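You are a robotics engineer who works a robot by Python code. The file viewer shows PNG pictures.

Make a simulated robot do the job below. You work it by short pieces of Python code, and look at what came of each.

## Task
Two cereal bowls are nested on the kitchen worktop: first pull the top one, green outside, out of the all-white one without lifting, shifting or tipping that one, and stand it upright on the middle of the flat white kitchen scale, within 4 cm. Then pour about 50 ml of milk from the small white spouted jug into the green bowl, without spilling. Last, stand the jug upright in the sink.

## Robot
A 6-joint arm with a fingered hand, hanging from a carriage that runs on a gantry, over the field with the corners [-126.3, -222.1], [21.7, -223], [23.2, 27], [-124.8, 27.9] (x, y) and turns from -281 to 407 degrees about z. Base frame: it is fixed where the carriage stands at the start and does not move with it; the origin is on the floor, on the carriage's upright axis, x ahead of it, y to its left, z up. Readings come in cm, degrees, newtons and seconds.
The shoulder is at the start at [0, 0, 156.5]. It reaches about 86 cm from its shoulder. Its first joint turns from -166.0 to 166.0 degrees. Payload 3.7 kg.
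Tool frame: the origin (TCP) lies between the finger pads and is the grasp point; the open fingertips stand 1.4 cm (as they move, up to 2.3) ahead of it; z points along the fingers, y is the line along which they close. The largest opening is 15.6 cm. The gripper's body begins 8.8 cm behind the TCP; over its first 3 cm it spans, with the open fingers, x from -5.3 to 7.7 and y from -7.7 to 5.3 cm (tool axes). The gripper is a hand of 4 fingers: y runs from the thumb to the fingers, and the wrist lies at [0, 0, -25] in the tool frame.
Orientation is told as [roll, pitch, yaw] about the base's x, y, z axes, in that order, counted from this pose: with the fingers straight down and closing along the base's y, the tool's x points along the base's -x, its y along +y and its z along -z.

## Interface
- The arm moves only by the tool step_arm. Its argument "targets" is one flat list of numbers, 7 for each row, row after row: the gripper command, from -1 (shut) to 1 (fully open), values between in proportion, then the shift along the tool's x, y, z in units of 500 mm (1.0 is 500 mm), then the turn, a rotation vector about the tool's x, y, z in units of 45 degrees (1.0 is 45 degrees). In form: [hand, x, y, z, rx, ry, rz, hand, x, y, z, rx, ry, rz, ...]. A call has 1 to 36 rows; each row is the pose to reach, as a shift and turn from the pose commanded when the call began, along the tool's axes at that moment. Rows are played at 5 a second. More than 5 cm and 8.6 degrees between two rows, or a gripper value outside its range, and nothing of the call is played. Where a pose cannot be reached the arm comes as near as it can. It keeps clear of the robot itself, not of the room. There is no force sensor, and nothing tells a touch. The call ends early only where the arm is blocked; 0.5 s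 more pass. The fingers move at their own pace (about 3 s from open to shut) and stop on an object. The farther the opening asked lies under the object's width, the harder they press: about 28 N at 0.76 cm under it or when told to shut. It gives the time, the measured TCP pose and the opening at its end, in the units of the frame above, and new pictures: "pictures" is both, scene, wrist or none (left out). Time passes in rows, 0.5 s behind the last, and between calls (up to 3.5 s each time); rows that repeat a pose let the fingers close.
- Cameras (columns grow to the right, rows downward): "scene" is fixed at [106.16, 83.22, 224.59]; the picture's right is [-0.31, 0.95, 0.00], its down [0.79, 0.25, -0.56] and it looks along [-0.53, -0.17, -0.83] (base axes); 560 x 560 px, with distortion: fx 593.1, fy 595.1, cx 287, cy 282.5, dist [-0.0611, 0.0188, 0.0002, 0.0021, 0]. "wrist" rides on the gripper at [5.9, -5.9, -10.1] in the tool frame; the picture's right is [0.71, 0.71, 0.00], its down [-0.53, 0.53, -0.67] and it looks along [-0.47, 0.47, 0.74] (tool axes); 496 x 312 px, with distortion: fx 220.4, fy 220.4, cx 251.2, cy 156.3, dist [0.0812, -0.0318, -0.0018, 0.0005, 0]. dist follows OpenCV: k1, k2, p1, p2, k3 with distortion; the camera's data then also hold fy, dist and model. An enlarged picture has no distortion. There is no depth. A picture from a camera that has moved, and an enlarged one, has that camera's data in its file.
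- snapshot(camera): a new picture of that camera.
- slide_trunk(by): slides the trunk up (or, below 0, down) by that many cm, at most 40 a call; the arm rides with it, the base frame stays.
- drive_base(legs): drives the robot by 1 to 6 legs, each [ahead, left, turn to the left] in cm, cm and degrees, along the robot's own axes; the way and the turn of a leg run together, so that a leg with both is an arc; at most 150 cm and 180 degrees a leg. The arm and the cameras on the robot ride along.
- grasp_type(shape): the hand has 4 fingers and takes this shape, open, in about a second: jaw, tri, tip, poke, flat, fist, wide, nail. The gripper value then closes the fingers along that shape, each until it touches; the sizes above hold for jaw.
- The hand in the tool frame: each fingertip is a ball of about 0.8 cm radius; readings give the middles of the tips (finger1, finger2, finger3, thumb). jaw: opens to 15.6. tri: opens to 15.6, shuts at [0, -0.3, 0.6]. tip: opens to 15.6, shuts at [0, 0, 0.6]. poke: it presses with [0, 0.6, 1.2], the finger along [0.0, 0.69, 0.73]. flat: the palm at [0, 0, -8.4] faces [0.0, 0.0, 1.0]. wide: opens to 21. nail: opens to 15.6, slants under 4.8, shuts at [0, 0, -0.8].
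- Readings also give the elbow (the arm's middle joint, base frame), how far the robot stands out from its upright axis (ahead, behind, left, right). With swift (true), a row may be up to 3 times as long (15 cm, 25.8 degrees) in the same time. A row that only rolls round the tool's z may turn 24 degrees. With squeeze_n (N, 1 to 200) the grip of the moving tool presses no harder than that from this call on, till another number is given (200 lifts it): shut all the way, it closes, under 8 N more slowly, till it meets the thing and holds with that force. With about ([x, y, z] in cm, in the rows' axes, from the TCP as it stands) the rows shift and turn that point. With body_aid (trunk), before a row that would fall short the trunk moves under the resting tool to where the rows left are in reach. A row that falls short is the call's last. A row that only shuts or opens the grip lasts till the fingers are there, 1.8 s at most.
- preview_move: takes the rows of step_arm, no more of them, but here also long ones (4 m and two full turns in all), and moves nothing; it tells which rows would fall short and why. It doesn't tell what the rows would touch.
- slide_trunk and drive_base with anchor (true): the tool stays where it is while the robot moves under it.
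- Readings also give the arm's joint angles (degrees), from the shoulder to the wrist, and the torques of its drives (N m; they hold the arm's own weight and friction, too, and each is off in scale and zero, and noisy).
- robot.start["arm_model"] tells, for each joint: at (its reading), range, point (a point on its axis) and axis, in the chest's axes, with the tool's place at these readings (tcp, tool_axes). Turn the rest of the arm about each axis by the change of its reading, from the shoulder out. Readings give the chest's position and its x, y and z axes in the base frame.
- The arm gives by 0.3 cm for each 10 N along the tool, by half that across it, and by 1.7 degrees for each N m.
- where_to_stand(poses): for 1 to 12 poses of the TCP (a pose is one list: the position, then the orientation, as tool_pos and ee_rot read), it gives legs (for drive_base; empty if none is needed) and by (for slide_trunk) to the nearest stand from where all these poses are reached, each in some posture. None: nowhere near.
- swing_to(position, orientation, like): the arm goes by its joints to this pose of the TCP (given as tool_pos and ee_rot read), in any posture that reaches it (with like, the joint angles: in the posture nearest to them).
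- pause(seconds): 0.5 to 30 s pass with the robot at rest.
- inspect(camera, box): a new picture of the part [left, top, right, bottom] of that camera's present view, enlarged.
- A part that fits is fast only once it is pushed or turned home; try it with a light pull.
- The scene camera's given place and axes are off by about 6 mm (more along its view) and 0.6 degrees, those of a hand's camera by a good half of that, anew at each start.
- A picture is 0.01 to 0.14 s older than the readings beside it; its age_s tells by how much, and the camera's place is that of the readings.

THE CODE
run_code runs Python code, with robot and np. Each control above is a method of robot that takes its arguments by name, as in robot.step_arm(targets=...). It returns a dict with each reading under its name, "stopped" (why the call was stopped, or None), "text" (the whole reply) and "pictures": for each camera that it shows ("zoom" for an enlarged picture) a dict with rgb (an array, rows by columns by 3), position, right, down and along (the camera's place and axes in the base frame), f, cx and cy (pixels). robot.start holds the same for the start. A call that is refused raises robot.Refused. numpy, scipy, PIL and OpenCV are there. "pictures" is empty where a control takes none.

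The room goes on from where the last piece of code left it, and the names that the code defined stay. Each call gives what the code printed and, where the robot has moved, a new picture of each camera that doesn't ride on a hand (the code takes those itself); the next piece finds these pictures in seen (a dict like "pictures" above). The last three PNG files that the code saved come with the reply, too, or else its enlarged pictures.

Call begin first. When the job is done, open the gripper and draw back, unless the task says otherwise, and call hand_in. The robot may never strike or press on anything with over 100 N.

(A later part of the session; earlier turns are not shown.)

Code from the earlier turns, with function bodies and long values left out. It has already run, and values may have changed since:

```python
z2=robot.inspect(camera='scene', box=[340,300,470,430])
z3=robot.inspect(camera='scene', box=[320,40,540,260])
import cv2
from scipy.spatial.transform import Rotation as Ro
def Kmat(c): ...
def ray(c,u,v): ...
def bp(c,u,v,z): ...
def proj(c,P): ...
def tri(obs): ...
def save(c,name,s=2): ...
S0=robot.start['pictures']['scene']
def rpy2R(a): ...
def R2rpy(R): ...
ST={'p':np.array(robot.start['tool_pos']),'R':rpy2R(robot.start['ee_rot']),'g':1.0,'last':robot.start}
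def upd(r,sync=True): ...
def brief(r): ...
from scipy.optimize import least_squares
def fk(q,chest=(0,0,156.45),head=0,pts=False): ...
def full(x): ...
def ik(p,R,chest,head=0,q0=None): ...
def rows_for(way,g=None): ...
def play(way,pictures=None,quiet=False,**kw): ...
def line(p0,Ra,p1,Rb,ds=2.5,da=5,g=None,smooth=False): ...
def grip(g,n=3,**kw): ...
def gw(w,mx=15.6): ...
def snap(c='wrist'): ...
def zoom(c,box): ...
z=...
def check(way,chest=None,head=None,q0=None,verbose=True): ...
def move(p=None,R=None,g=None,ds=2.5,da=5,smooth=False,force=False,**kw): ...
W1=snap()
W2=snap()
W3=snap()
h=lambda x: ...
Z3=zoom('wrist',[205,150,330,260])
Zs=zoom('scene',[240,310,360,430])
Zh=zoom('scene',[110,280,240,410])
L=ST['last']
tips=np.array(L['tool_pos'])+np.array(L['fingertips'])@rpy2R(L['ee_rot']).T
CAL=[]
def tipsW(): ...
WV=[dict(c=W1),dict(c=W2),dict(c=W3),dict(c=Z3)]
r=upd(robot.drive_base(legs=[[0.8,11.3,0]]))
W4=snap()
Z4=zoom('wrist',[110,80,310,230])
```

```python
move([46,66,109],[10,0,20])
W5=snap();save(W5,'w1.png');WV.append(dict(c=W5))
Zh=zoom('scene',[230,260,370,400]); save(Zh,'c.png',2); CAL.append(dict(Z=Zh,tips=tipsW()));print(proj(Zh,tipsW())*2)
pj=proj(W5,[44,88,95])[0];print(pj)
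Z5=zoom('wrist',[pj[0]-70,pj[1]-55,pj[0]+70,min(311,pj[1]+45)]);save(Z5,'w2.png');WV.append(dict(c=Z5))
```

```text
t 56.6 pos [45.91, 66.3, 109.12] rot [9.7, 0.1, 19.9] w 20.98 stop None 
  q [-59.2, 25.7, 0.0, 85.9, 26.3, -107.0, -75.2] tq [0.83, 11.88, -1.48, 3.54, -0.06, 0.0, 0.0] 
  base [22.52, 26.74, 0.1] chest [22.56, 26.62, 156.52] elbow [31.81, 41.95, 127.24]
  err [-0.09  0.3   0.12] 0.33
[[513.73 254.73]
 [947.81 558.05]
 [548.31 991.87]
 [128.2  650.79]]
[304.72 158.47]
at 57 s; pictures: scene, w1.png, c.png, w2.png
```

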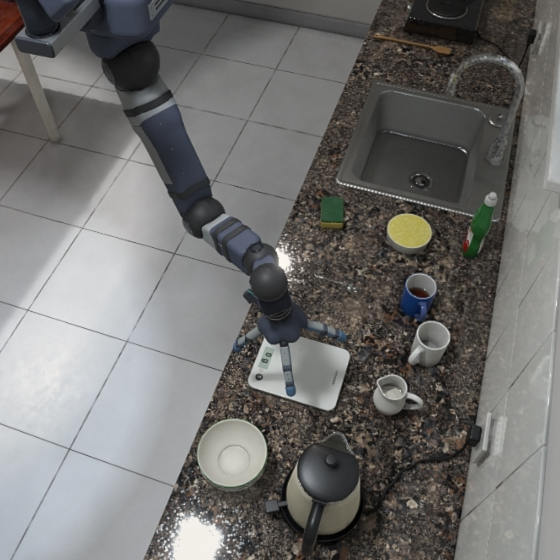

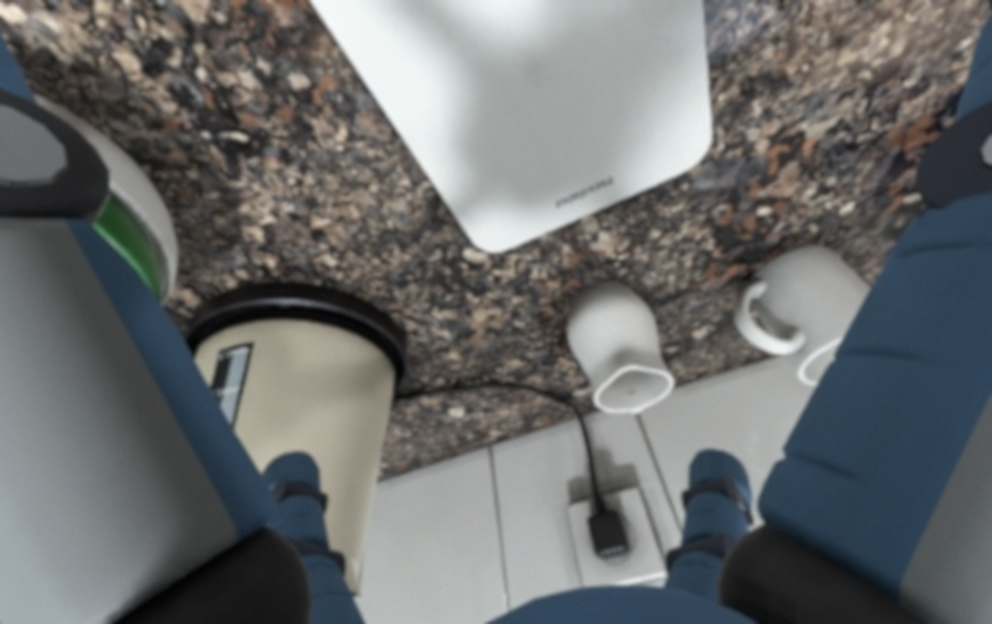

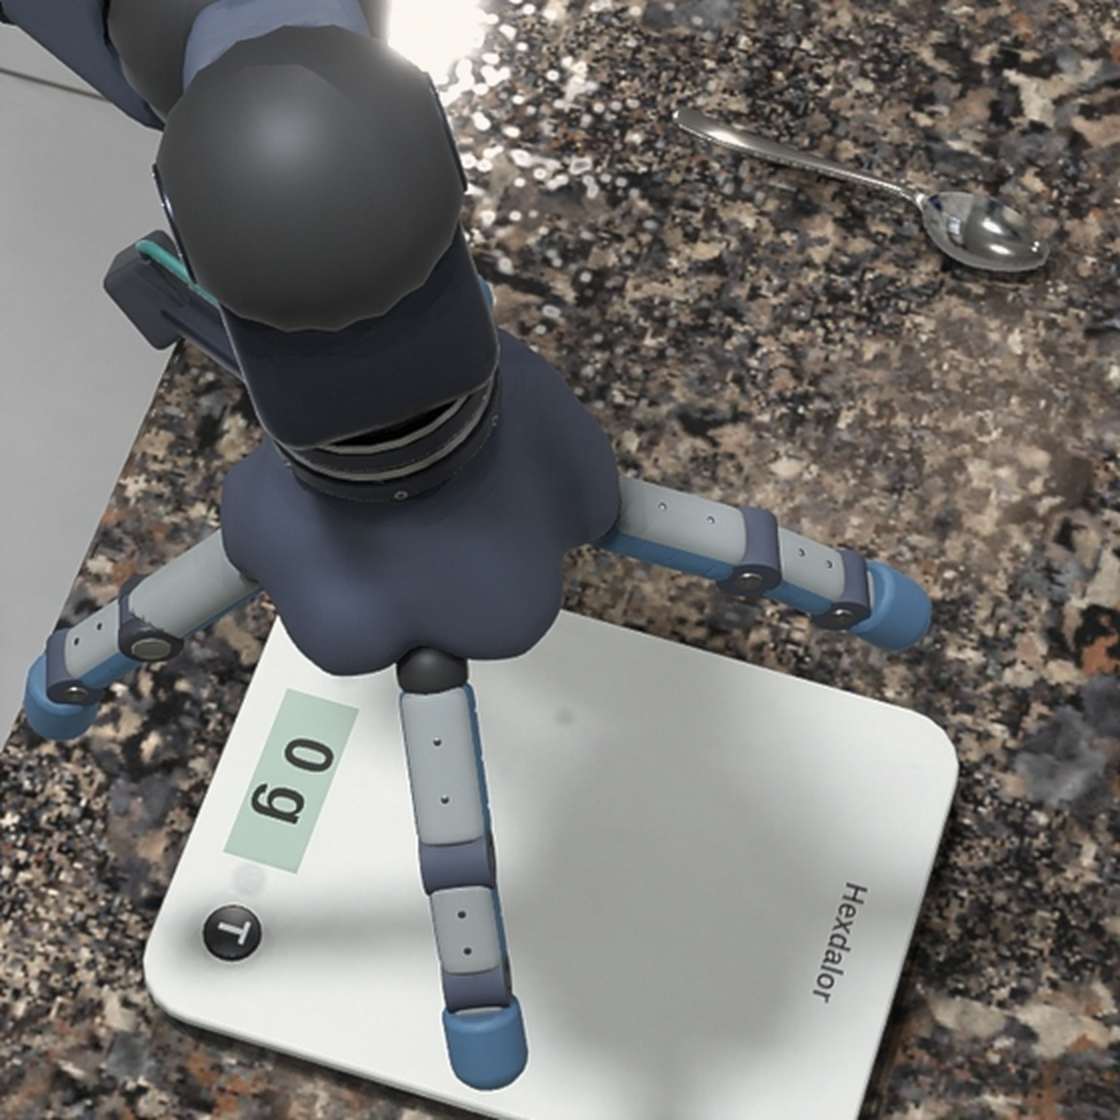

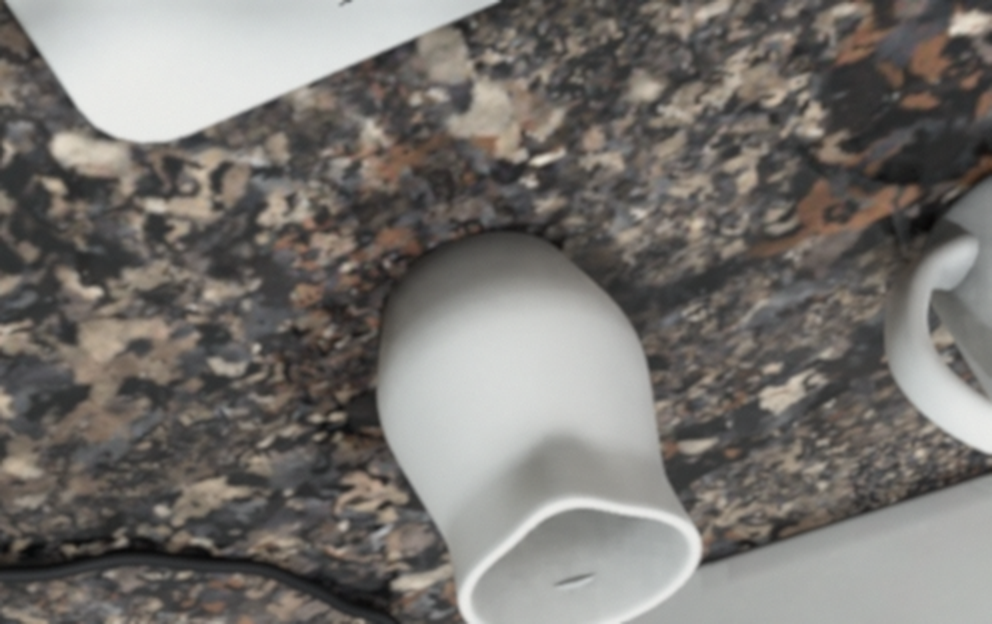

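```python
CAL[-1]['obs']=[None,(890,607),(488,1050),(62,700)]
def zoomat(P,hw=70,hh=44,cam='wrist',c=None):
    c=snap(cam) if c is None else c
    pj=proj(c,P)[0];H,W=c['rgb'].shape[:2]
    x=np.clip(pj[0],hw,W-hw);y=np.clip(pj[1],hh,H-hh)
    return zoom(cam,[x-hw,y-hh,x+hw,y+hh])
move([31,80,110],[10,0,-10])
W6=snap();save(W6,'w1.png');WV.append(dict(c=W6))
Z6=zoomat([44,89,96],80,50,c=W6);save(Z6,'w2.png');WV.append(dict(c=Z6))
Zh=zoomat(ST['p']+[0,0,3],70,70,'scene'); save(Zh,'c.png',2); CAL.append(dict(Z=Zh,tips=tipsW()));print(proj(Zh,tipsW())*2)
```

```text
t 59.0 pos [31.01, 80.07, 109.89] rot [9.6, -0.2, -10.3] w 20.98 stop None 
  q [-80.3, 37.1, 0.0, 66.8, -4.4, -94.2, 5.2] tq [0.01, 13.86, -1.25, 3.74, 0.05, 0.36, 0.06] 
  base [22.52, 26.74, 0.1] chest [22.56, 26.61, 156.52] elbow [26.19, 49.57, 131.66]
  err [ 0.01  0.07 -0.11] 0.54
[[703.01 313.36]
 [935.15 724.77]
 [379.29 907.88]
 [192.19 482.15]]
at 59 s; pictures: scene, w1.png, w2.png, c.png
```

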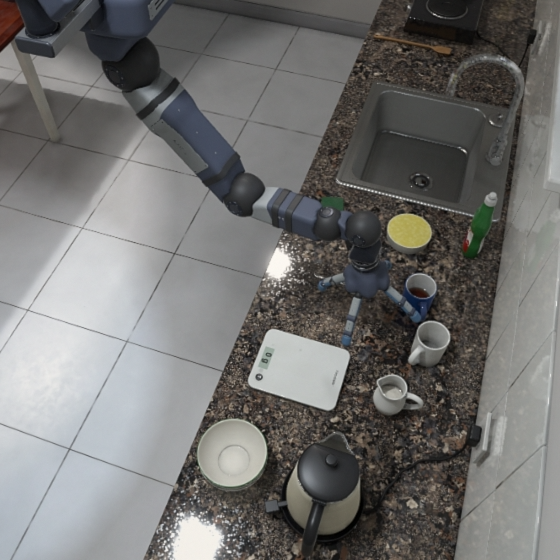

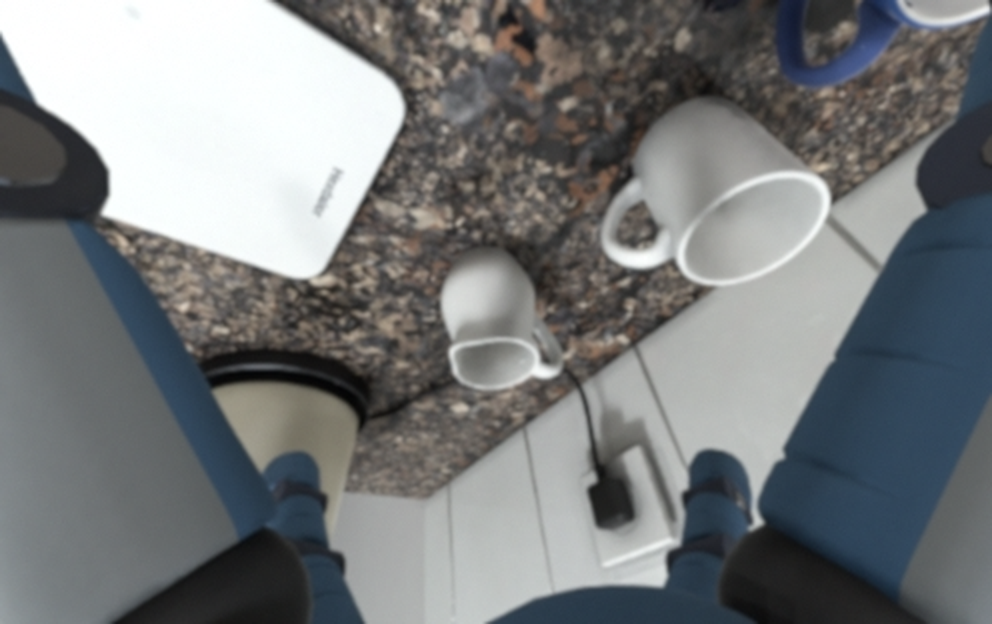

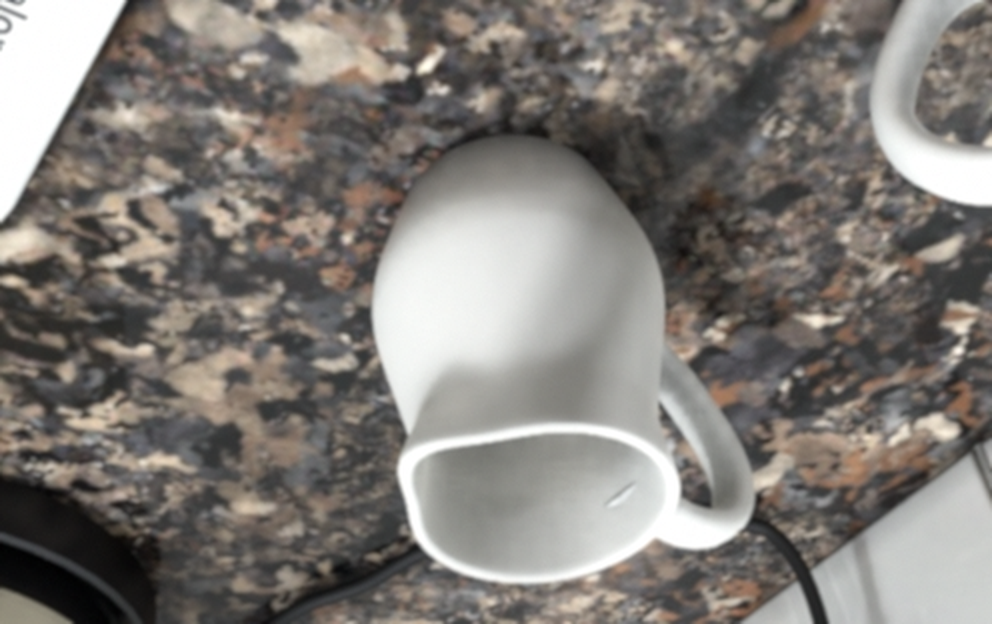

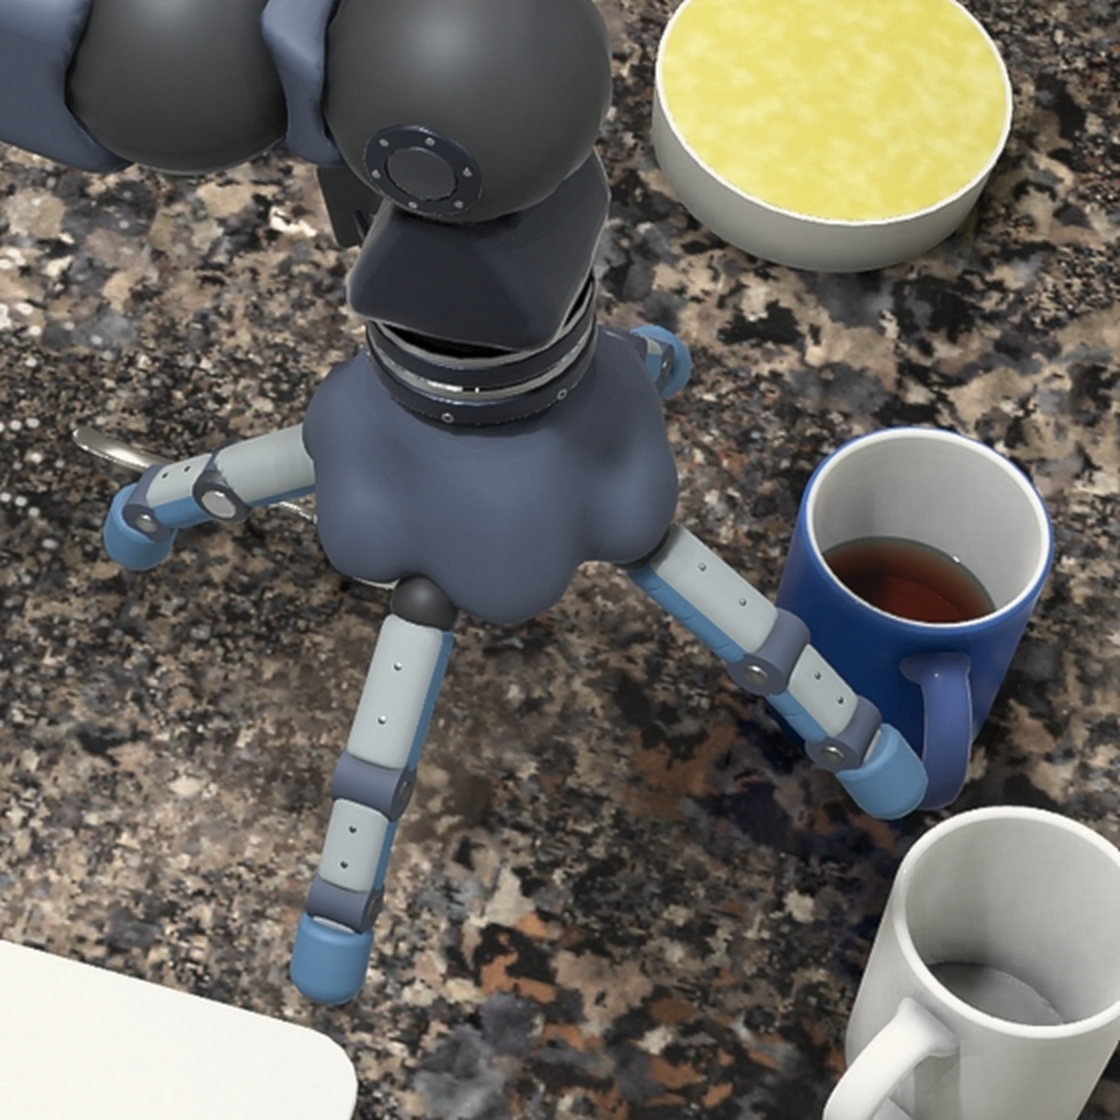

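```python
CAL[-1]['obs']=[(655,365),(885,778),(329,966),(140,535)]
SV=[zoom('scene',b) for b in ([170,390,300,520],[210,340,330,460],[340,300,470,430],[290,350,420,480],[240,240,360,360])]
SV+= [Zs, CAL[1]['Z'],CAL[2]['Z']]
X0,Y0,RES=10,45,0.06
gx,gy=np.meshgrid(X0+np.arange(1400)*RES,Y0+np.arange(1120)*RES)
def ortho(c,H=91):
    P=np.stack([gx.ravel(),gy.ravel(),np.full(gx.size,H)],1)-c['position']
    Q=np.stack([P@c['right'],P@c['down'],P@c['along']],1)
    x=Q[:,0]/Q[:,2];y=Q[:,1]/Q[:,2];r2=x*x+y*y
    d=c.get('dist',np.zeros(5))
    f=1+d[0]*r2+d[1]*r2**2
    xd=x*f+2*d[2]*x*y+d[3]*(r2+2*x*x);yd=y*f+d[2]*(r2+2*y*y)+2*d[3]*x*y
    u=xd*c['f']+c['cx'];v=yd*c.get('fy',c['f'])+c['cy']
    bad=(Q[:,2]<=0)|(r2>2.2);u[bad]=-10
    return cv2.remap(np.array(c['rgb']).astype(np.uint8),u.reshape(gx.shape).astype(np.float32),v.reshape(gx.shape).astype(np.float32),cv2.INTER_CUBIC)
sift=cv2.SIFT_create(contrastThreshold=0.02)
def feats(c):
    o=cv2.cvtColor(ortho(c),cv2.COLOR_RGB2GRAY);o=cv2.GaussianBlur(o,(0,0),1.5)
    k,d=sift.detectAndCompute(o,None)
    return np.array([[X0+p.pt[0]*RES,Y0+p.pt[1]*RES] for p in k]),d
VW=[('w',w['c']) for w in WV]+[('s',c) for c in SV]
F=[feats(c) for t,c in VW]
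bf=cv2.BFMatcher();MM=[]
for i in range(len(VW)):
  for j in range(i+1,len(VW)):
    if VW[i][0]=='s' or np.allclose(VW[i][1]['position'],VW[j][1]['position']): continue
    m=[a for a,b in bf.knnMatch(F[i][1],F[j][1],k=2) if a.distance<0.75*b.distance]
    A=np.array([F[i][0][a.queryIdx] for a in m]);B=np.array([F[j][0][a.trainIdx] for a in m])
    if len(m)<8: continue
    ok=np.linalg.norm(A-B,axis=1)<4.5;A=A[ok];B=B[ok]
    if len(A)<8: continue
    M,inl=cv2.estimateAffine2D(A,B,ransacReprojThreshold=0.2);inl=inl[:,0]>0
    if inl.sum()<8: continue
    A=A[inl];B=B[inl];print(i,j,len(A),(B-A).mean(0),A.mean(0))
    if len(A)>40: ix=np.random.choice(len(A),40,replace=False);A=A[ix];B=B[ix]
    MM.append((i,j,A,B))
```

```text
0 1 74 [-0.11 -0.19] [62.41 56.24]
0 2 20 [-0.14 -0.35] [64.49 58.52]
0 14 11 [ 2.85 -0.81] [29.86 53.57]
1 2 131 [-0.01 -0.11] [59.59 55.69]
1 4 34 [-0.12 -0.1 ] [62.71 56.88]
1 6 10 [ 0.14 -0.1 ] [56.51 64.43]
1 10 11 [ 2.51 -0.78] [54.22 60.09]
1 11 26 [ 2.55 -0.77] [49.49 56.09]
2 4 202 [-0.09  0.04] [62.33 63.77]
2 5 54 [-0.08  0.05] [67.27 59.34]
2 6 89 [0.18 0.1 ] [58.2  71.24]
2 8 22 [0.3  0.02] [57.88 76.53]
2 10 25 [ 2.5  -0.68] [56.34 63.31]
2 11 81 [ 2.55 -0.68] [50.68 59.58]
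2 13 11 [ 2.52 -0.66] [55.08 74.4 ]
2 15 21 [ 2.51 -0.68] [54.37 65.5 ]
2 16 27 [ 2.58 -0.69] [46.42 52.85]
3 4 58 [-0.1  -0.05] [63.15 67.39]
3 5 315 [-0.09 -0.02] [70.88 64.16]
3 6 80 [ 0.18 -0.06] [61.1  67.69]
3 10 104 [ 2.43 -0.83] [62.56 67.17]
3 11 105 [ 2.46 -0.82] [60.   68.51]
3 13 12 [ 2.45 -0.82] [60.51 72.53]
3 15 11 [ 2.49 -0.8 ] [56.92 66.01]
4 6 249 [0.28 0.06] [57.75 76.74]
4 7 24 [0.24 0.25] [51.84 86.24]
4 8 76 [ 0.39 -0.04] [56.25 80.92]
4 9 39 [0.42 0.09] [54.72 86.13]
4 10 74 [ 2.59 -0.75] [56.88 58.61]
4 11 79 [ 2.59 -0.76] [56.39 61.54]
4 12 8 [ 2.67 -0.76] [48.55 83.24]
4 13 39 [ 2.6  -0.77] [54.2  83.23]
4 15 18 [ 2.6  -0.76] [54.93 64.2 ]
5 6 147 [ 0.26 -0.07] [60.41 66.23]
5 8 10 [ 0.41 -0.19] [60.28 73.25]
5 10 138 [ 2.55 -0.83] [60.22 67.13]
5 11 146 [ 2.56 -0.83] [59.15 68.67]
5 13 23 [ 2.56 -0.84] [59.39 72.72]
5 15 33 [ 2.59 -0.8 ] [55.83 65.45]
6 8 173 [ 0.06 -0.1 ] [49.5  84.32]
6 9 43 [ 0.13 -0.05] [54.75 85.97]
6 10 97 [ 2.33 -0.75] [57.42 65.76]
6 11 117 [ 2.34 -0.75] [56.84 66.73]
6 12 78 [ 2.73 -0.82] [29.1  82.86]
6 13 48 [ 2.4  -0.87] [51.31 82.61]
6 15 93 [ 2.47 -0.76] [47.37 68.25]
6 16 42 [ 2.74 -0.8 ] [27.53 78.52]
6 17 63 [ 2.76 -0.82] [26.11 82.42]
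7 8 66 [ 0.06 -0.17] [43.29 87.29]
7 9 277 [ 0.11 -0.13] [48.3  87.33]
7 12 304 [ 2.58 -1.  ] [40.6  90.83]
7 13 385 [ 2.45 -0.99] [47.9  88.12]
7 15 60 [ 2.46 -0.93] [48.29 82.26]
7 16 55 [ 2.57 -0.91] [41.35 82.61]
8 12 98 [ 2.66 -0.79] [33.58 85.55]
8 13 79 [ 2.48 -0.77] [43.06 83.82]
8 15 16 [ 2.53 -0.74] [39.83 78.64]
8 16 24 [ 2.63 -0.75] [33.92 80.25]
8 17 49 [ 2.72 -0.79] [29.64 84.04]
9 12 213 [ 2.41 -0.88] [45.39 90.31]
9 13 246 [ 2.28 -0.84] [51.24 85.09]
9 15 81 [ 2.34 -0.81] [48.58 81.67]
9 16 22 [ 2.43 -0.81] [44.07 82.03]
at 59 s; pictures: 061_zoom.png, 062_zoom.png, 063_zoom.png
```

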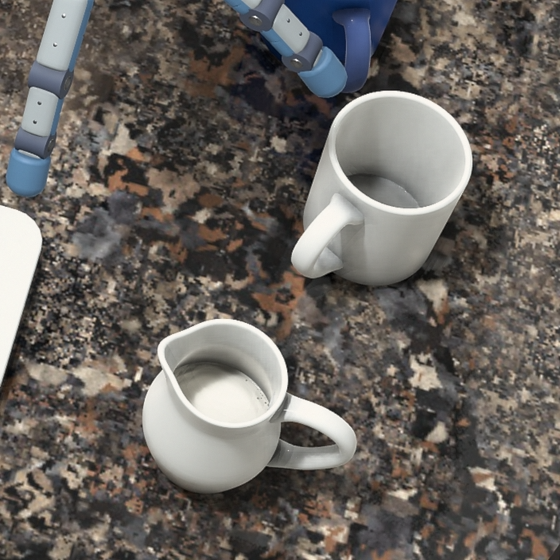

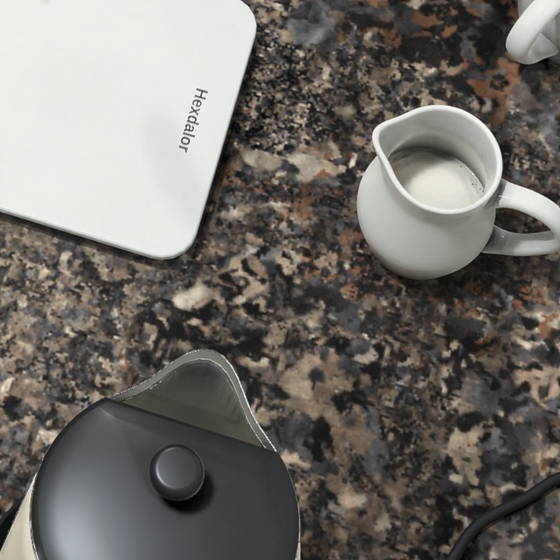

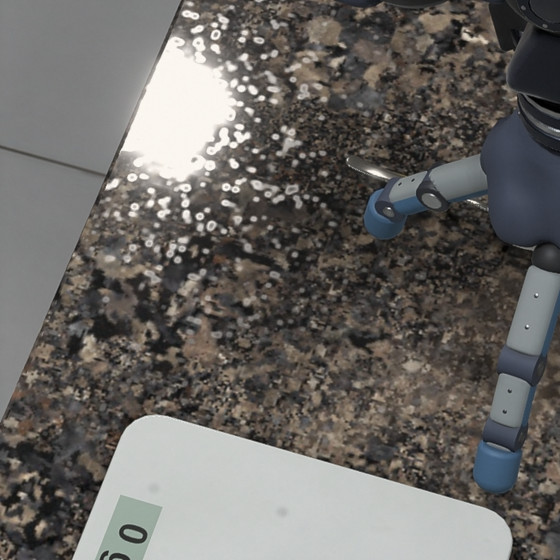

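```python
def corr(c,x):
    c=dict(c);B=np.stack([c['right'],c['down'],c['along']],1)
    u,s_,vt=np.linalg.svd(B);B=u@vt
    c['position']=np.array(c['position'])+B@x[:3]
    B=B@Ro.from_rotvec(np.radians(x[3:6])).as_matrix()
    c['right'],c['down'],c['along']=B.T
    return c
def camrays(c,XY,H=91):
    P=np.c_[XY,np.full(len(XY),H)]-c['position']
    return np.stack([P@c['right'],P@c['down'],P@c['along']],1)
MR=[(i,j,camrays(VW[i][1],A),camrays(VW[j][1],B)) for i,j,A,B in MM]
poses=[];pid={}
for i,(t,c) in enumerate(VW):
    if t=='w':
        key=tuple(np.round(c['position'],1))
        if key not in poses: poses.append(key)
        pid[i]=poses.index(key)
def hit(c,Q,H):
    r=Q@np.stack([c['right'],c['down'],c['along']],0)
    return (c['position']+r*((H-c['position'][2])/r[:,2:3]))[:,:2]
def resid(x):
    xs,xw,H=x[:6],x[6:12],x[12];xp=x[13:].reshape(-1,6)
    C=[corr(c,xs) if t=='s' else corr(c,xw+xp[pid[i]]) for i,(t,c) in enumerate(VW)]
    out=[]
    for i,j,A,B in MR: out.append((hit(C[i],A,H)-hit(C[j],B,H)).ravel()/0.25)
    for cal in CAL:
        c=corr(cal['Z'],xs)
        for T,o in zip(cal['tips'],cal['obs']):
            if o is not None: out.append((proj(c,T)[0]-h(np.array(o,float)))/2.5)
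    out+= [xs/np.array([.5,.5,.8,.6,.6,.6]),xw/0.3,(xp/np.array([.08,.08,.08,.1,.1,.1])).ravel()]
    return np.concatenate(out)
x0=np.zeros(13+6*len(poses));x0[12]=91
sol=least_squares(resid,x0,loss='soft_l1')
XS,XW,HT=sol.x[:6],sol.x[6:12],sol.x[12]
print(XS,XW,HT,np.sqrt(np.mean(sol.fun**2)));print(sol.x[13:].reshape(-1,6))
cov=np.linalg.inv(sol.jac.T@sol.jac);print(np.sqrt(np.diag(cov))[:13])
cs=lambda c:corr(c,XS)
cw=lambda c:corr(c,XW+(sol.x[13:].reshape(-1,6)[poses.index(tuple(np.round(c['position'],1)))] if tuple(np.round(c['position'],1)) in poses else 0))
print(tri([(cw(W1),h(617),h(432)),(cw(W2),h(826),h(335)),(cw(W3),h(762),h(203)),(cw(W4),h(678),h(45)),(cs(Zs),h(178),h(622))]))
save(SV[0],'a.png',2)
```

```text
[ 0.8   0.17  0.69  0.69  0.31 -0.1 ] [-0.12  0.02  0.51  0.17  0.16  0.23] 90.74356566324602 0.2014683922336778
[[-0.01  0.01  0.   -0.02 -0.05 -0.01]
 [ 0.02  0.    0.01  0.02  0.05  0.01]
 [ 0.02  0.04 -0.04  0.01  0.06  0.05]
 [-0.07  0.03 -0.01 -0.07  0.03  0.03]
 [-0.03 -0.05  0.02  0.03 -0.03 -0.05]
 [ 0.07 -0.03  0.03  0.04 -0.04 -0.01]]
[0.39 0.27 0.22 0.11 0.16 0.08 0.09 0.24 0.1  0.07 0.08 0.08 0.25]
(array([47.95, 59.07, 92.67]), [np.float64(0.06556623930388596), np.float64(0.13072211074538248), np.float64(0.0412758500004314), np.float64(0.043809884997049915), np.float64(0.01790100232597984)])
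at 59 s; pictures: a.png
```

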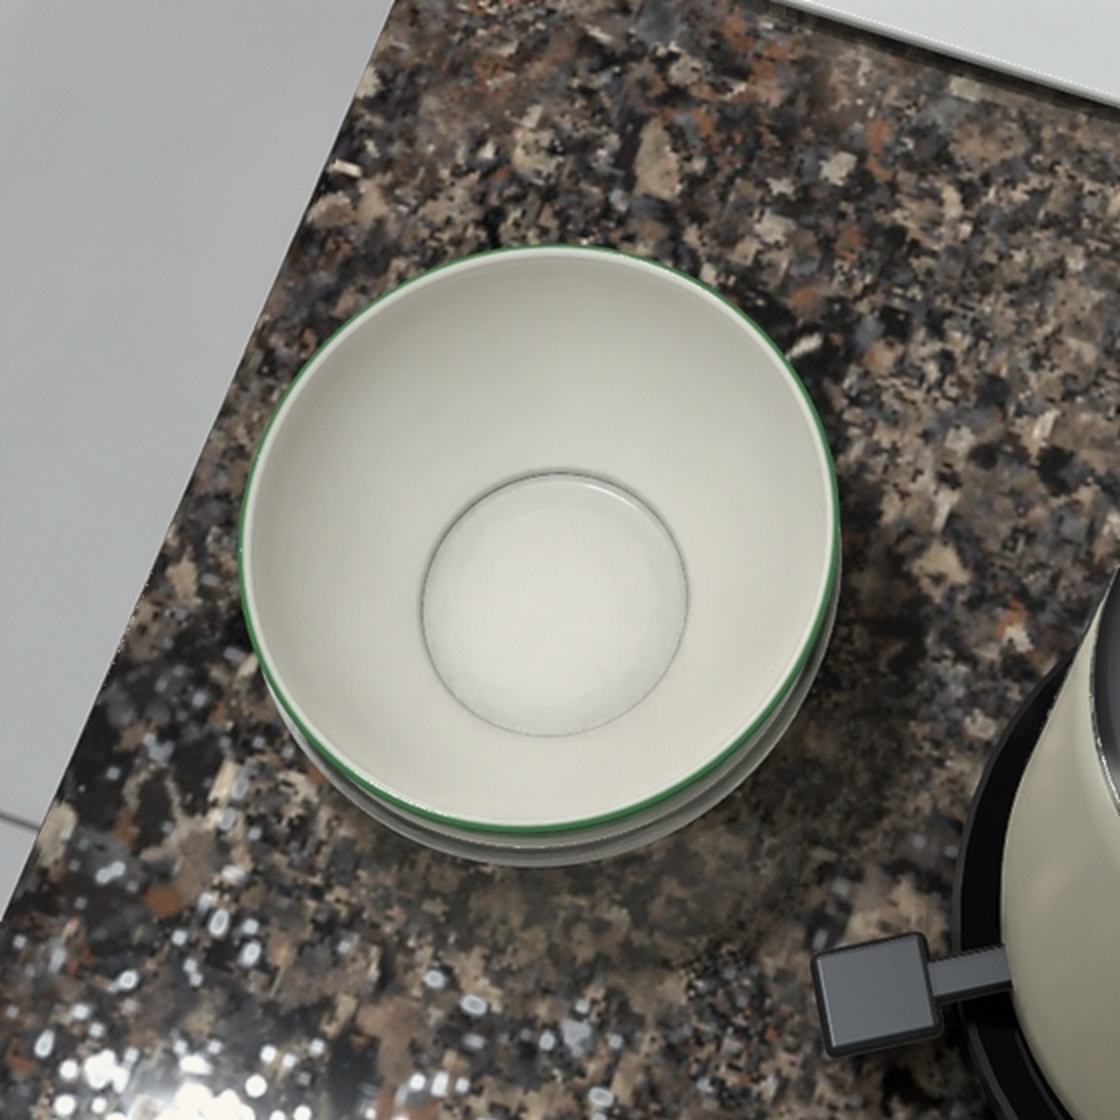

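```python
def fitcirc(obs,x0,fix=None):
    def f(x):
        if fix: 
            x=x.copy()
            for k,v in fix.items(): x[k]=v
        out=[]
        for c,pts in obs:
            for u,v in pts:
                P=bp(c,h(u),h(v),x[2]);out.append(np.linalg.norm(P[:2]-x[:2])-x[3])
        return np.array(out)
    s=least_squares(f,np.array(x0,float));return s.x,np.abs(s.fun).max()
# green/white boundary on top of the green bowl's rim
g_obs=[(cs(SV[0]),[(555,248),(245,540),(834,520),(540,825),(340,330),(760,335),(745,740),(325,740)]),
 (cw(Z3),[(223,400),(775,385),(500,244),(500,545),(300,292),(700,287)]),
 (cw(Z4),[(242,390),(735,425),(480,249),(520,573),(330,275),(650,297)])]
GB,e=fitcirc(g_obs,[69,60,99,7.5]);print('green',GB,e)
w_obs=[(cs(SV[0]),[(560,847),(700,800),(400,812)]),(cw(Z3),[(500,163),(300,218),(700,215),(231,320)]),(cw(Z4),[(490,193),(330,240),(650,237)])]
print('white',fitcirc(w_obs,[69,60,97,7.5]))
b_obs=[(cs(SV[0]),[(560,472),(422,608),(688,595),(550,736)]),(cw(Z3),[(490,311),(380,267),(594,258)]),(cw(Z4),[(416,298),(612,315),(520,378)])]
print('inner floor',fitcirc(b_obs,[69,60,93,3.5]))
c=cs(Zs)
pts=[bp(c,h(u),h(v),92.55) for u,v in [(400,192),(900,338),(200,305),(110,555),(200,755),(700,895),(1000,530),(920,800),(243,338),(325,362),(168,528),(253,553)]]
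print(np.array(pts))
```

```text
green [ 69.44  60.78 100.05   7.35] 0.10326683073351539
white (array([69.31, 60.78, 97.66,  7.35]), np.float64(0.1728577141180363))
inner floor (array([69.43, 60.75, 94.16,  3.44]), np.float64(0.030009068560374885))
[[33.86 60.6  92.55]
 [34.03 74.81 92.55]
 [38.86 56.54 92.55]
 [46.62 56.73 92.55]
 [51.24 60.83 92.55]
 [50.98 74.11 92.55]
 [38.75 78.8  92.55]
 [46.78 78.75 92.55]
 [39.45 57.97 92.55]
 [39.47 60.3  92.55]
 [45.41 57.92 92.55]
 [45.41 60.28 92.55]]
at 59 s; pictures: none, as the robot has not moved
```

```python
move([40,62,108],[12,0,0])
print(ST['last']['text'])
ims=[];FZ={}
for wd in (15.1,7.4):
    grip(gw(wd,21),3,quiet=True)
    print(ST['last']['width'],ST['last']['fingertips'])
    w=snap();FZ[wd]=(w,zoomat(ST['p']+[0,0,4],55,55,'scene'),ST['last'])
    ims.append(w['rgb'])
save(np.vstack(ims),'a.png',2)
save(FZ[15.1][1],'b.png',2);save(FZ[7.4][1],'c.png',2)
```

```text
t 61.2 pos [40.04, 62.16, 108.07] rot [12.3, 0.2, -0.2] w 20.98 stop None 
  q [-63.7, 11.1, 0.0, 105.7, 19.4, -106.8, -43.9] tq [0.51, 9.18, -1.27, 3.47, -0.1, 0.26, 0.02] 
  base [22.52, 26.74, 0.1] chest [22.56, 26.62, 156.52] elbow [26.88, 35.54, 123.85]
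  err [0.04 0.16 0.07] 0.41
clock: 61.2
tool_pos: [40.04, 62.16, 108.07]
ee_rot: [12.3, 0.2, -0.2]
width: 20.98
shape: wide
fingertips: [[11.47, -0.02, -1.2], [0.07, 11.41, -1.09], [-11.44, -0.11, -1.26], [-0.02, -11.33, -1.32]]
joint angles: [-63.7, 11.1, 0.0, 105.7, 19.4, -106.8, -43.9]
joint torques: [0.51, 9.18, -1.27, 3.47, -0.1, 0.26, 0.02]
elbow: [26.88, 35.54, 123.85]
joints allow a turn about the tool's z of: [210.0, -130.0]
trunk travel left (down, up): [-63.2, 4.7]
robot x, y, heading: [22.52, 26.74, 0.1]
stands out: [30.1, 9.4, 47.5, 9.4]
chest position: [22.56, 26.62, 156.52]
chest axes: [[1.0, 0.0038, -0.0001], [-0.0038, 1.0, 0.0], [0.0001, 0.0, 1.0]]
14.7 [[8.12, 0.04, 0.6], [0.0, 8.22, 0.71], [-8.22, -0.01, 0.69], [0.01, -8.28, 0.62]]
7.28 [[4.54, -0.01, 0.58], [-0.05, 4.55, 0.61], [-4.4, -0.08, 0.66], [0.04, -4.48, 0.61]]
at 66 s; pictures: scene, a.png, b.png, c.png
```

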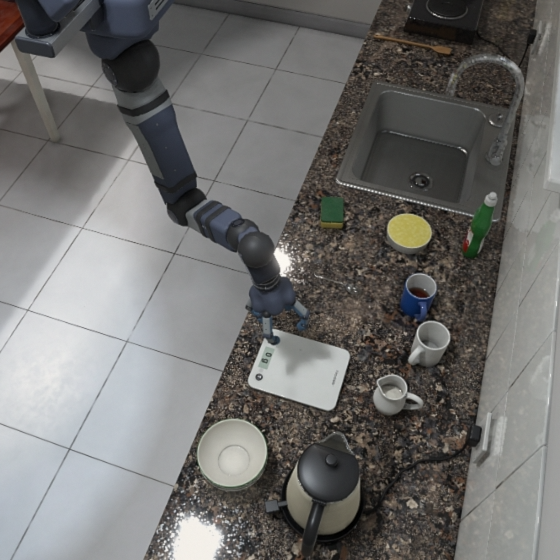

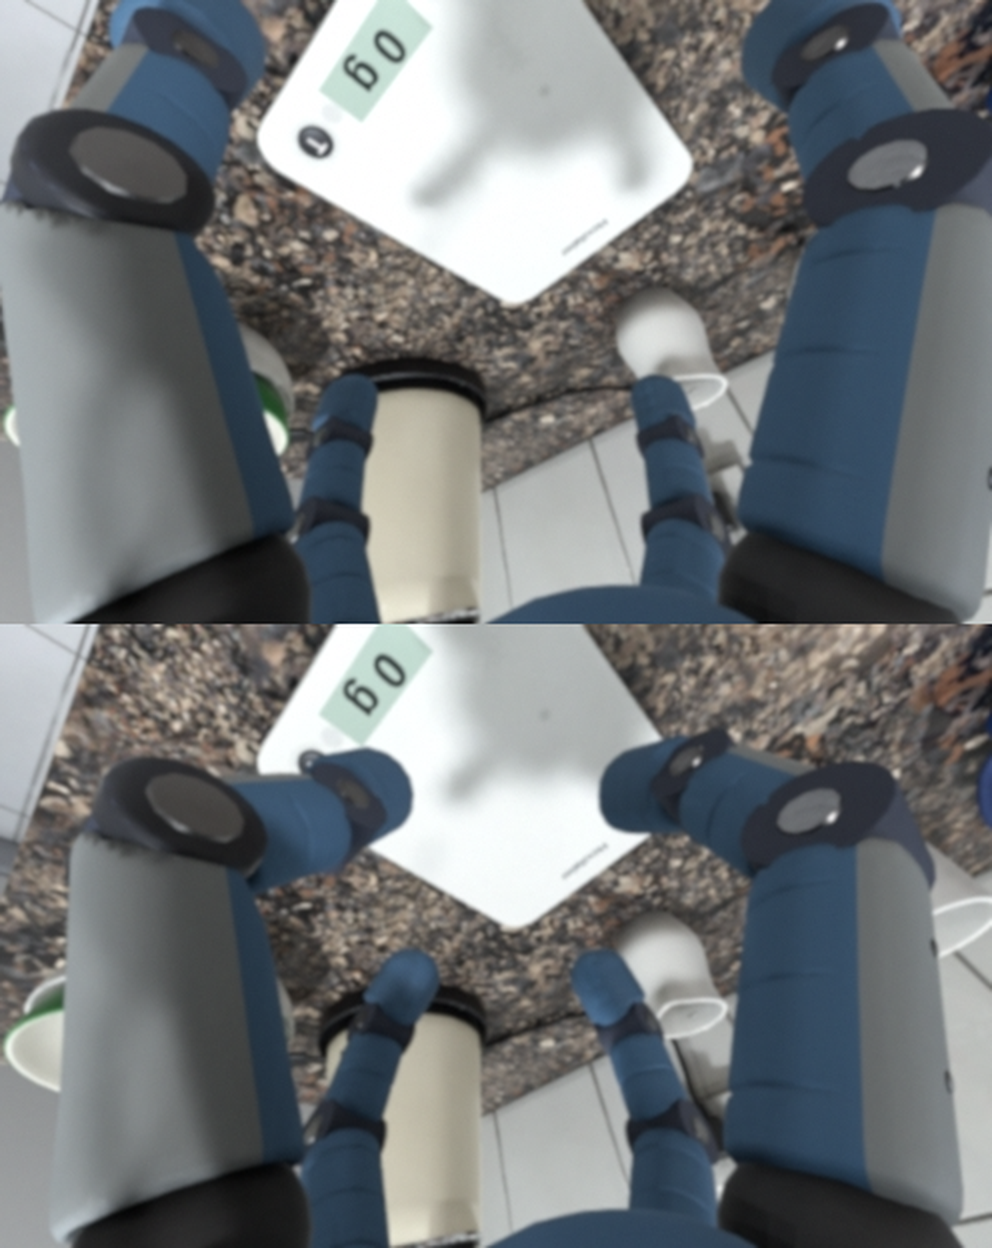

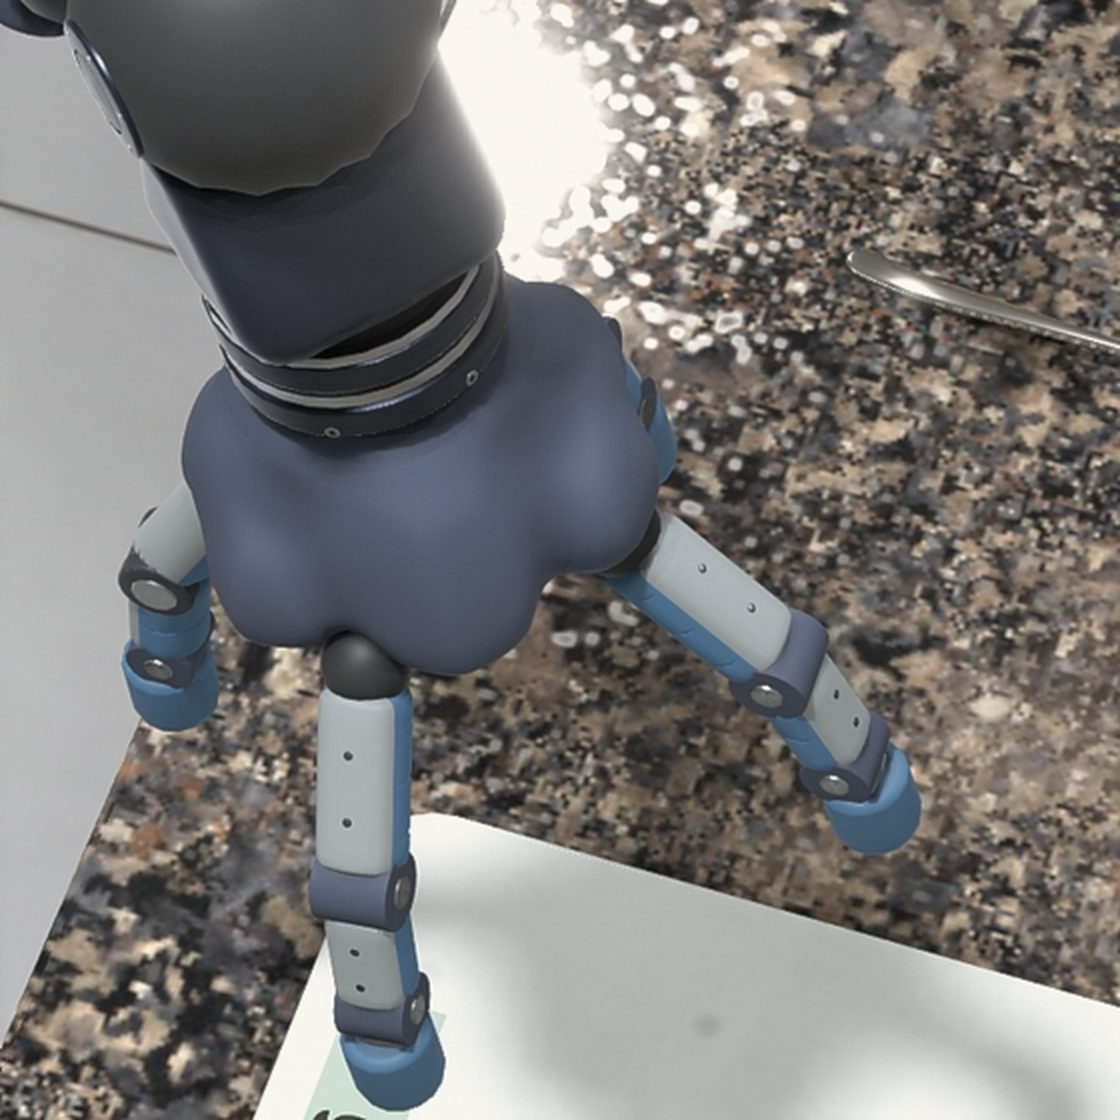

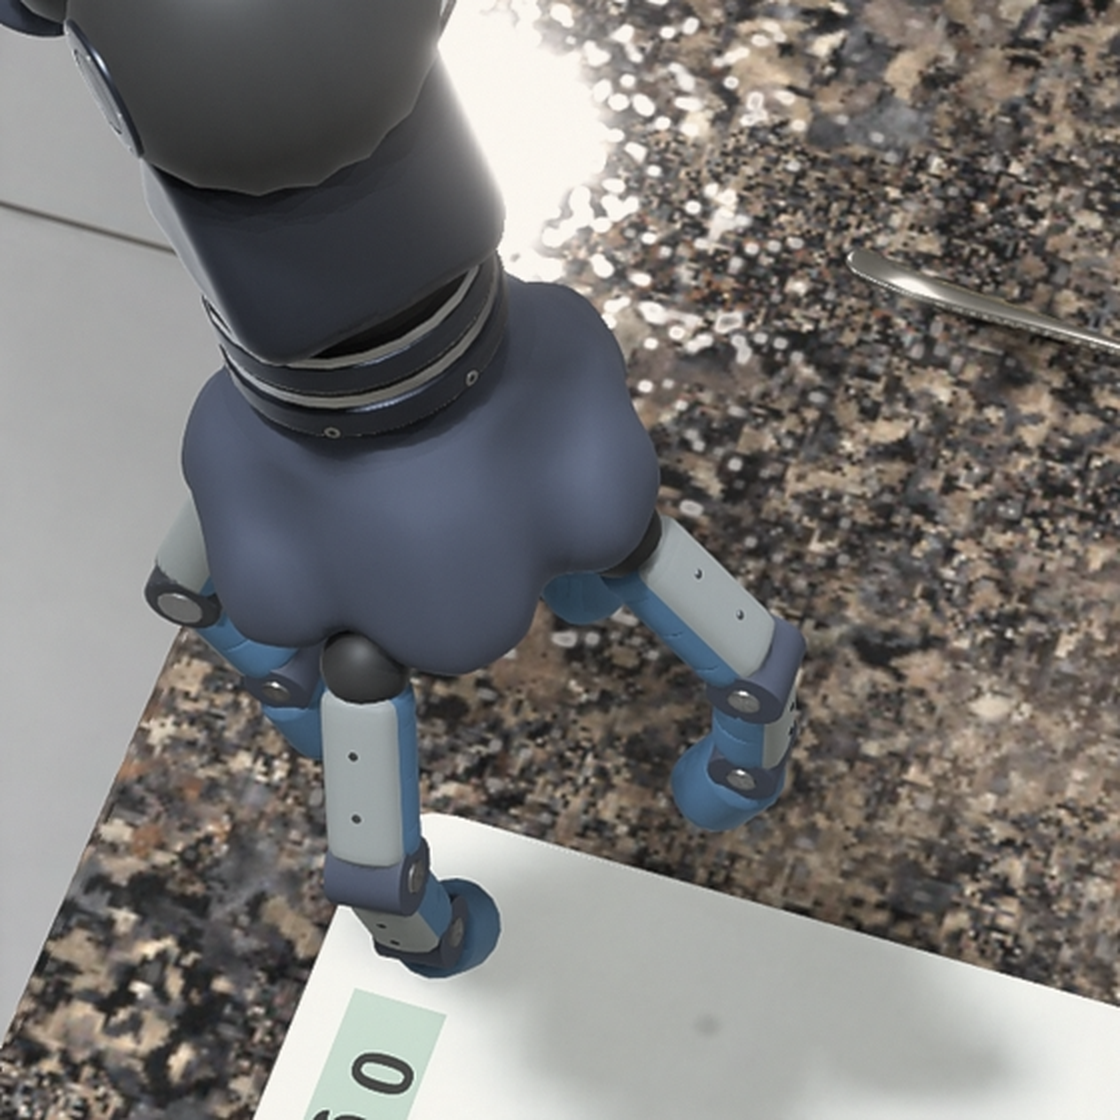

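```python
def toolcam(c,L):
    R=rpy2R(L['ee_rot']);p=np.array(L['tool_pos']);c=dict(c)
    c['position']=R.T@(c['position']-p)
    for k in ('right','down','along'): c[k]=R.T@c[k]
    return c
def hitplane(c,u,v,ax,val):
    p,r=ray(c,h(u),h(v));return p+r*(val-p[ax])/r[ax]
for wd,pts,sp in ((15.1,[(887,164),(825,42)],[(765,695),(832,785)]),(7.4,[(808,810-624),(687,760-624)],[(741,701),(738,778)])):
    c=toolcam(corr(FZ[wd][0],XW),FZ[wd][2])
    print(wd,[hitplane(c,u,v,1,-0.85) for u,v in pts])
    c=toolcam(cs(FZ[wd][1]),FZ[wd][2])
    print('  scene',[hitplane(c,u,v,0,-0.85) for u,v in sp])
for zc in (134,137,140,143):
  for dzz in (0,4,8):
    q,e=ik(np.array([69.43,60.77,99.6+dzz]),rpy2R([0,0,45]),[22.56,26.62,zc],0.2,[-36,60,0,30,0,-90,-90]);print(zc,dzz,q,round(e,2))
print(bp(cs(SV[0]),h(880),h(990),94),bp(cs(SV[0]),h(960),h(900),92))
```

```text
15.1 [array([ 7.2 , -0.85, -4.54]), array([ 8.08, -0.85, -1.41])]
  scene [array([-0.85,  7.16, -4.65]), array([-0.85,  8.12, -1.44])]
7.4 [array([ 6.54, -0.85, -4.12]), array([ 5.87, -0.85, -0.99])]
  scene [array([-0.85,  6.54, -4.25]), array([-0.85,  5.89, -1.07])]
134 0 [ -35.87   61.39    0.     44.28    0.   -105.68  -98.93] 0.0
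134 4 [ -35.87   63.78    0.     47.72    0.   -111.51  -98.93] 0.0
134 8 [ -35.87   68.07    0.     46.73    0.01 -115.    -98.93] 0.33
137 0 [ -35.87   60.38    0.     40.03    0.   -100.42  -98.93] 0.0
137 4 [ -35.87   61.89    0.     45.35    0.   -107.25  -98.93] 0.0
137 8 [ -35.87   64.53    0.     48.26    0.   -112.8   -98.93] 0.0
140 0 [-35.87  60.46   0.    33.43   0.   -93.9  -98.93] 0.0
140 4 [ -35.87   60.62    0.     41.65    0.   -102.28  -98.93] 0.0
140 8 [ -35.87   62.46    0.     46.27    0.   -108.74  -98.93] 0.0
143 0 [-35.87  64.01   0.    19.13   0.   -83.15 -98.93] 0.0
143 4 [-35.87  60.26   0.    36.     0.   -96.27 -98.93] 0.0
143 8 [ -35.87   60.96    0.     43.06    0.   -104.03  -98.93] 0.0
[76.03 71.85 94.  ] [72.85 72.91 92.  ]
at 66 s; pictures: none, as the robot has not moved
```

```python
Rb=rpy2R([0,0,45])
for zc in (156.5,150,146,144):
    print(zc,ik(np.array([65,57.5,106]),Rb,[22.56,26.62,zc],0.2,[-36,60,0,30,0,-90,-90]))
grip(gw(19.5,21),2,quiet=True)
move([54,54,107],[0,0,25])
move([65,57.5,106],Rb)
r=robot.slide_trunk(by=-11,anchor=True);upd(r,False);brief(r)
move([69.43,60.77,106],Rb,ds=1.5)
w=snap();save(w,'a.png')
Zh=zoomat([69.4,60.8,101],65,65,'scene',c=cs(S0));save(Zh,'b.png')
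```

```text
156.5 (array([-35.84,  43.47,   0.  ,  47.07,   0.  , -90.55, -98.96]), np.float64(3.995347249249003e-11))
150 (array([ -35.84,   43.47,    0.  ,   61.01,    0.  , -104.49,  -98.96]), np.float64(3.354542469883099e-11))
146 (array([ -35.84,   45.06,    0.  ,   66.54,    0.  , -111.61,  -98.96]), np.float64(1.63224919281355e-11))
144 (array([ -35.84,   46.18,    0.  ,   68.7 ,    0.  , -114.89,  -98.96]), np.float64(4.1428883853938256e-14))
t 70.3 pos [53.96, 54.13, 107.01] rot [0.0, 0.1, 25.2] w 19.31 stop None 
  q [-41.0, 21.3, 0.0, 88.7, 0.2, -110.2, -74.1] tq [0.12, 10.56, -1.41, 3.98, 0.0, -0.06, 0.07] 
  base [22.52, 26.74, 0.1] chest [22.56, 26.62, 156.52] elbow [34.29, 37.16, 126.36]
  err [-0.04  0.13  0.01] 0.22
t 71.8 pos [64.77, 57.6, 105.9] rot [0.0, 0.1, 44.7] w 19.31 stop None 
  q [-35.5, 43.6, 0.0, 46.8, -3.5, -90.5, -95.6] tq [0.97, 14.38, -1.42, 3.86, -0.04, 0.0, 0.01] 
  base [22.52, 26.74, 0.1] chest [22.55, 26.61, 156.51] elbow [43.49, 41.74, 134.02]
  err [-0.23  0.1  -0.1 ] 0.32
t 74.1 pos [64.81, 57.6, 105.94] rot [0.0, 0.1, 44.7] w 19.31 stop None 
  q [-36.0, 45.3, 0.0, 67.0, -0.1, -112.4, -98.6] tq [0.48, 14.88, -1.43, 3.64, 0.08, 0.23, 0.04] 
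  base [22.52, 26.74, 0.1] chest [22.56, 26.51, 145.75] elbow [44.02, 42.15, 124.14]
t 75.5 pos [69.21, 60.92, 105.91] rot [0.0, 0.1, 44.7] w 19.31 stop None 
  q [-36.0, 60.5, 0.0, 35.0, -0.3, -95.6, -98.3] tq [0.77, 16.51, -1.34, 3.85, 0.01, 0.13, 0.05] 
  base [22.52, 26.74, 0.1] chest [22.56, 26.5, 145.75] elbow [47.66, 45.05, 132.1]
  err [-0.22  0.15 -0.09] 0.32
at 75 s; pictures: scene, a.png, b.png
```

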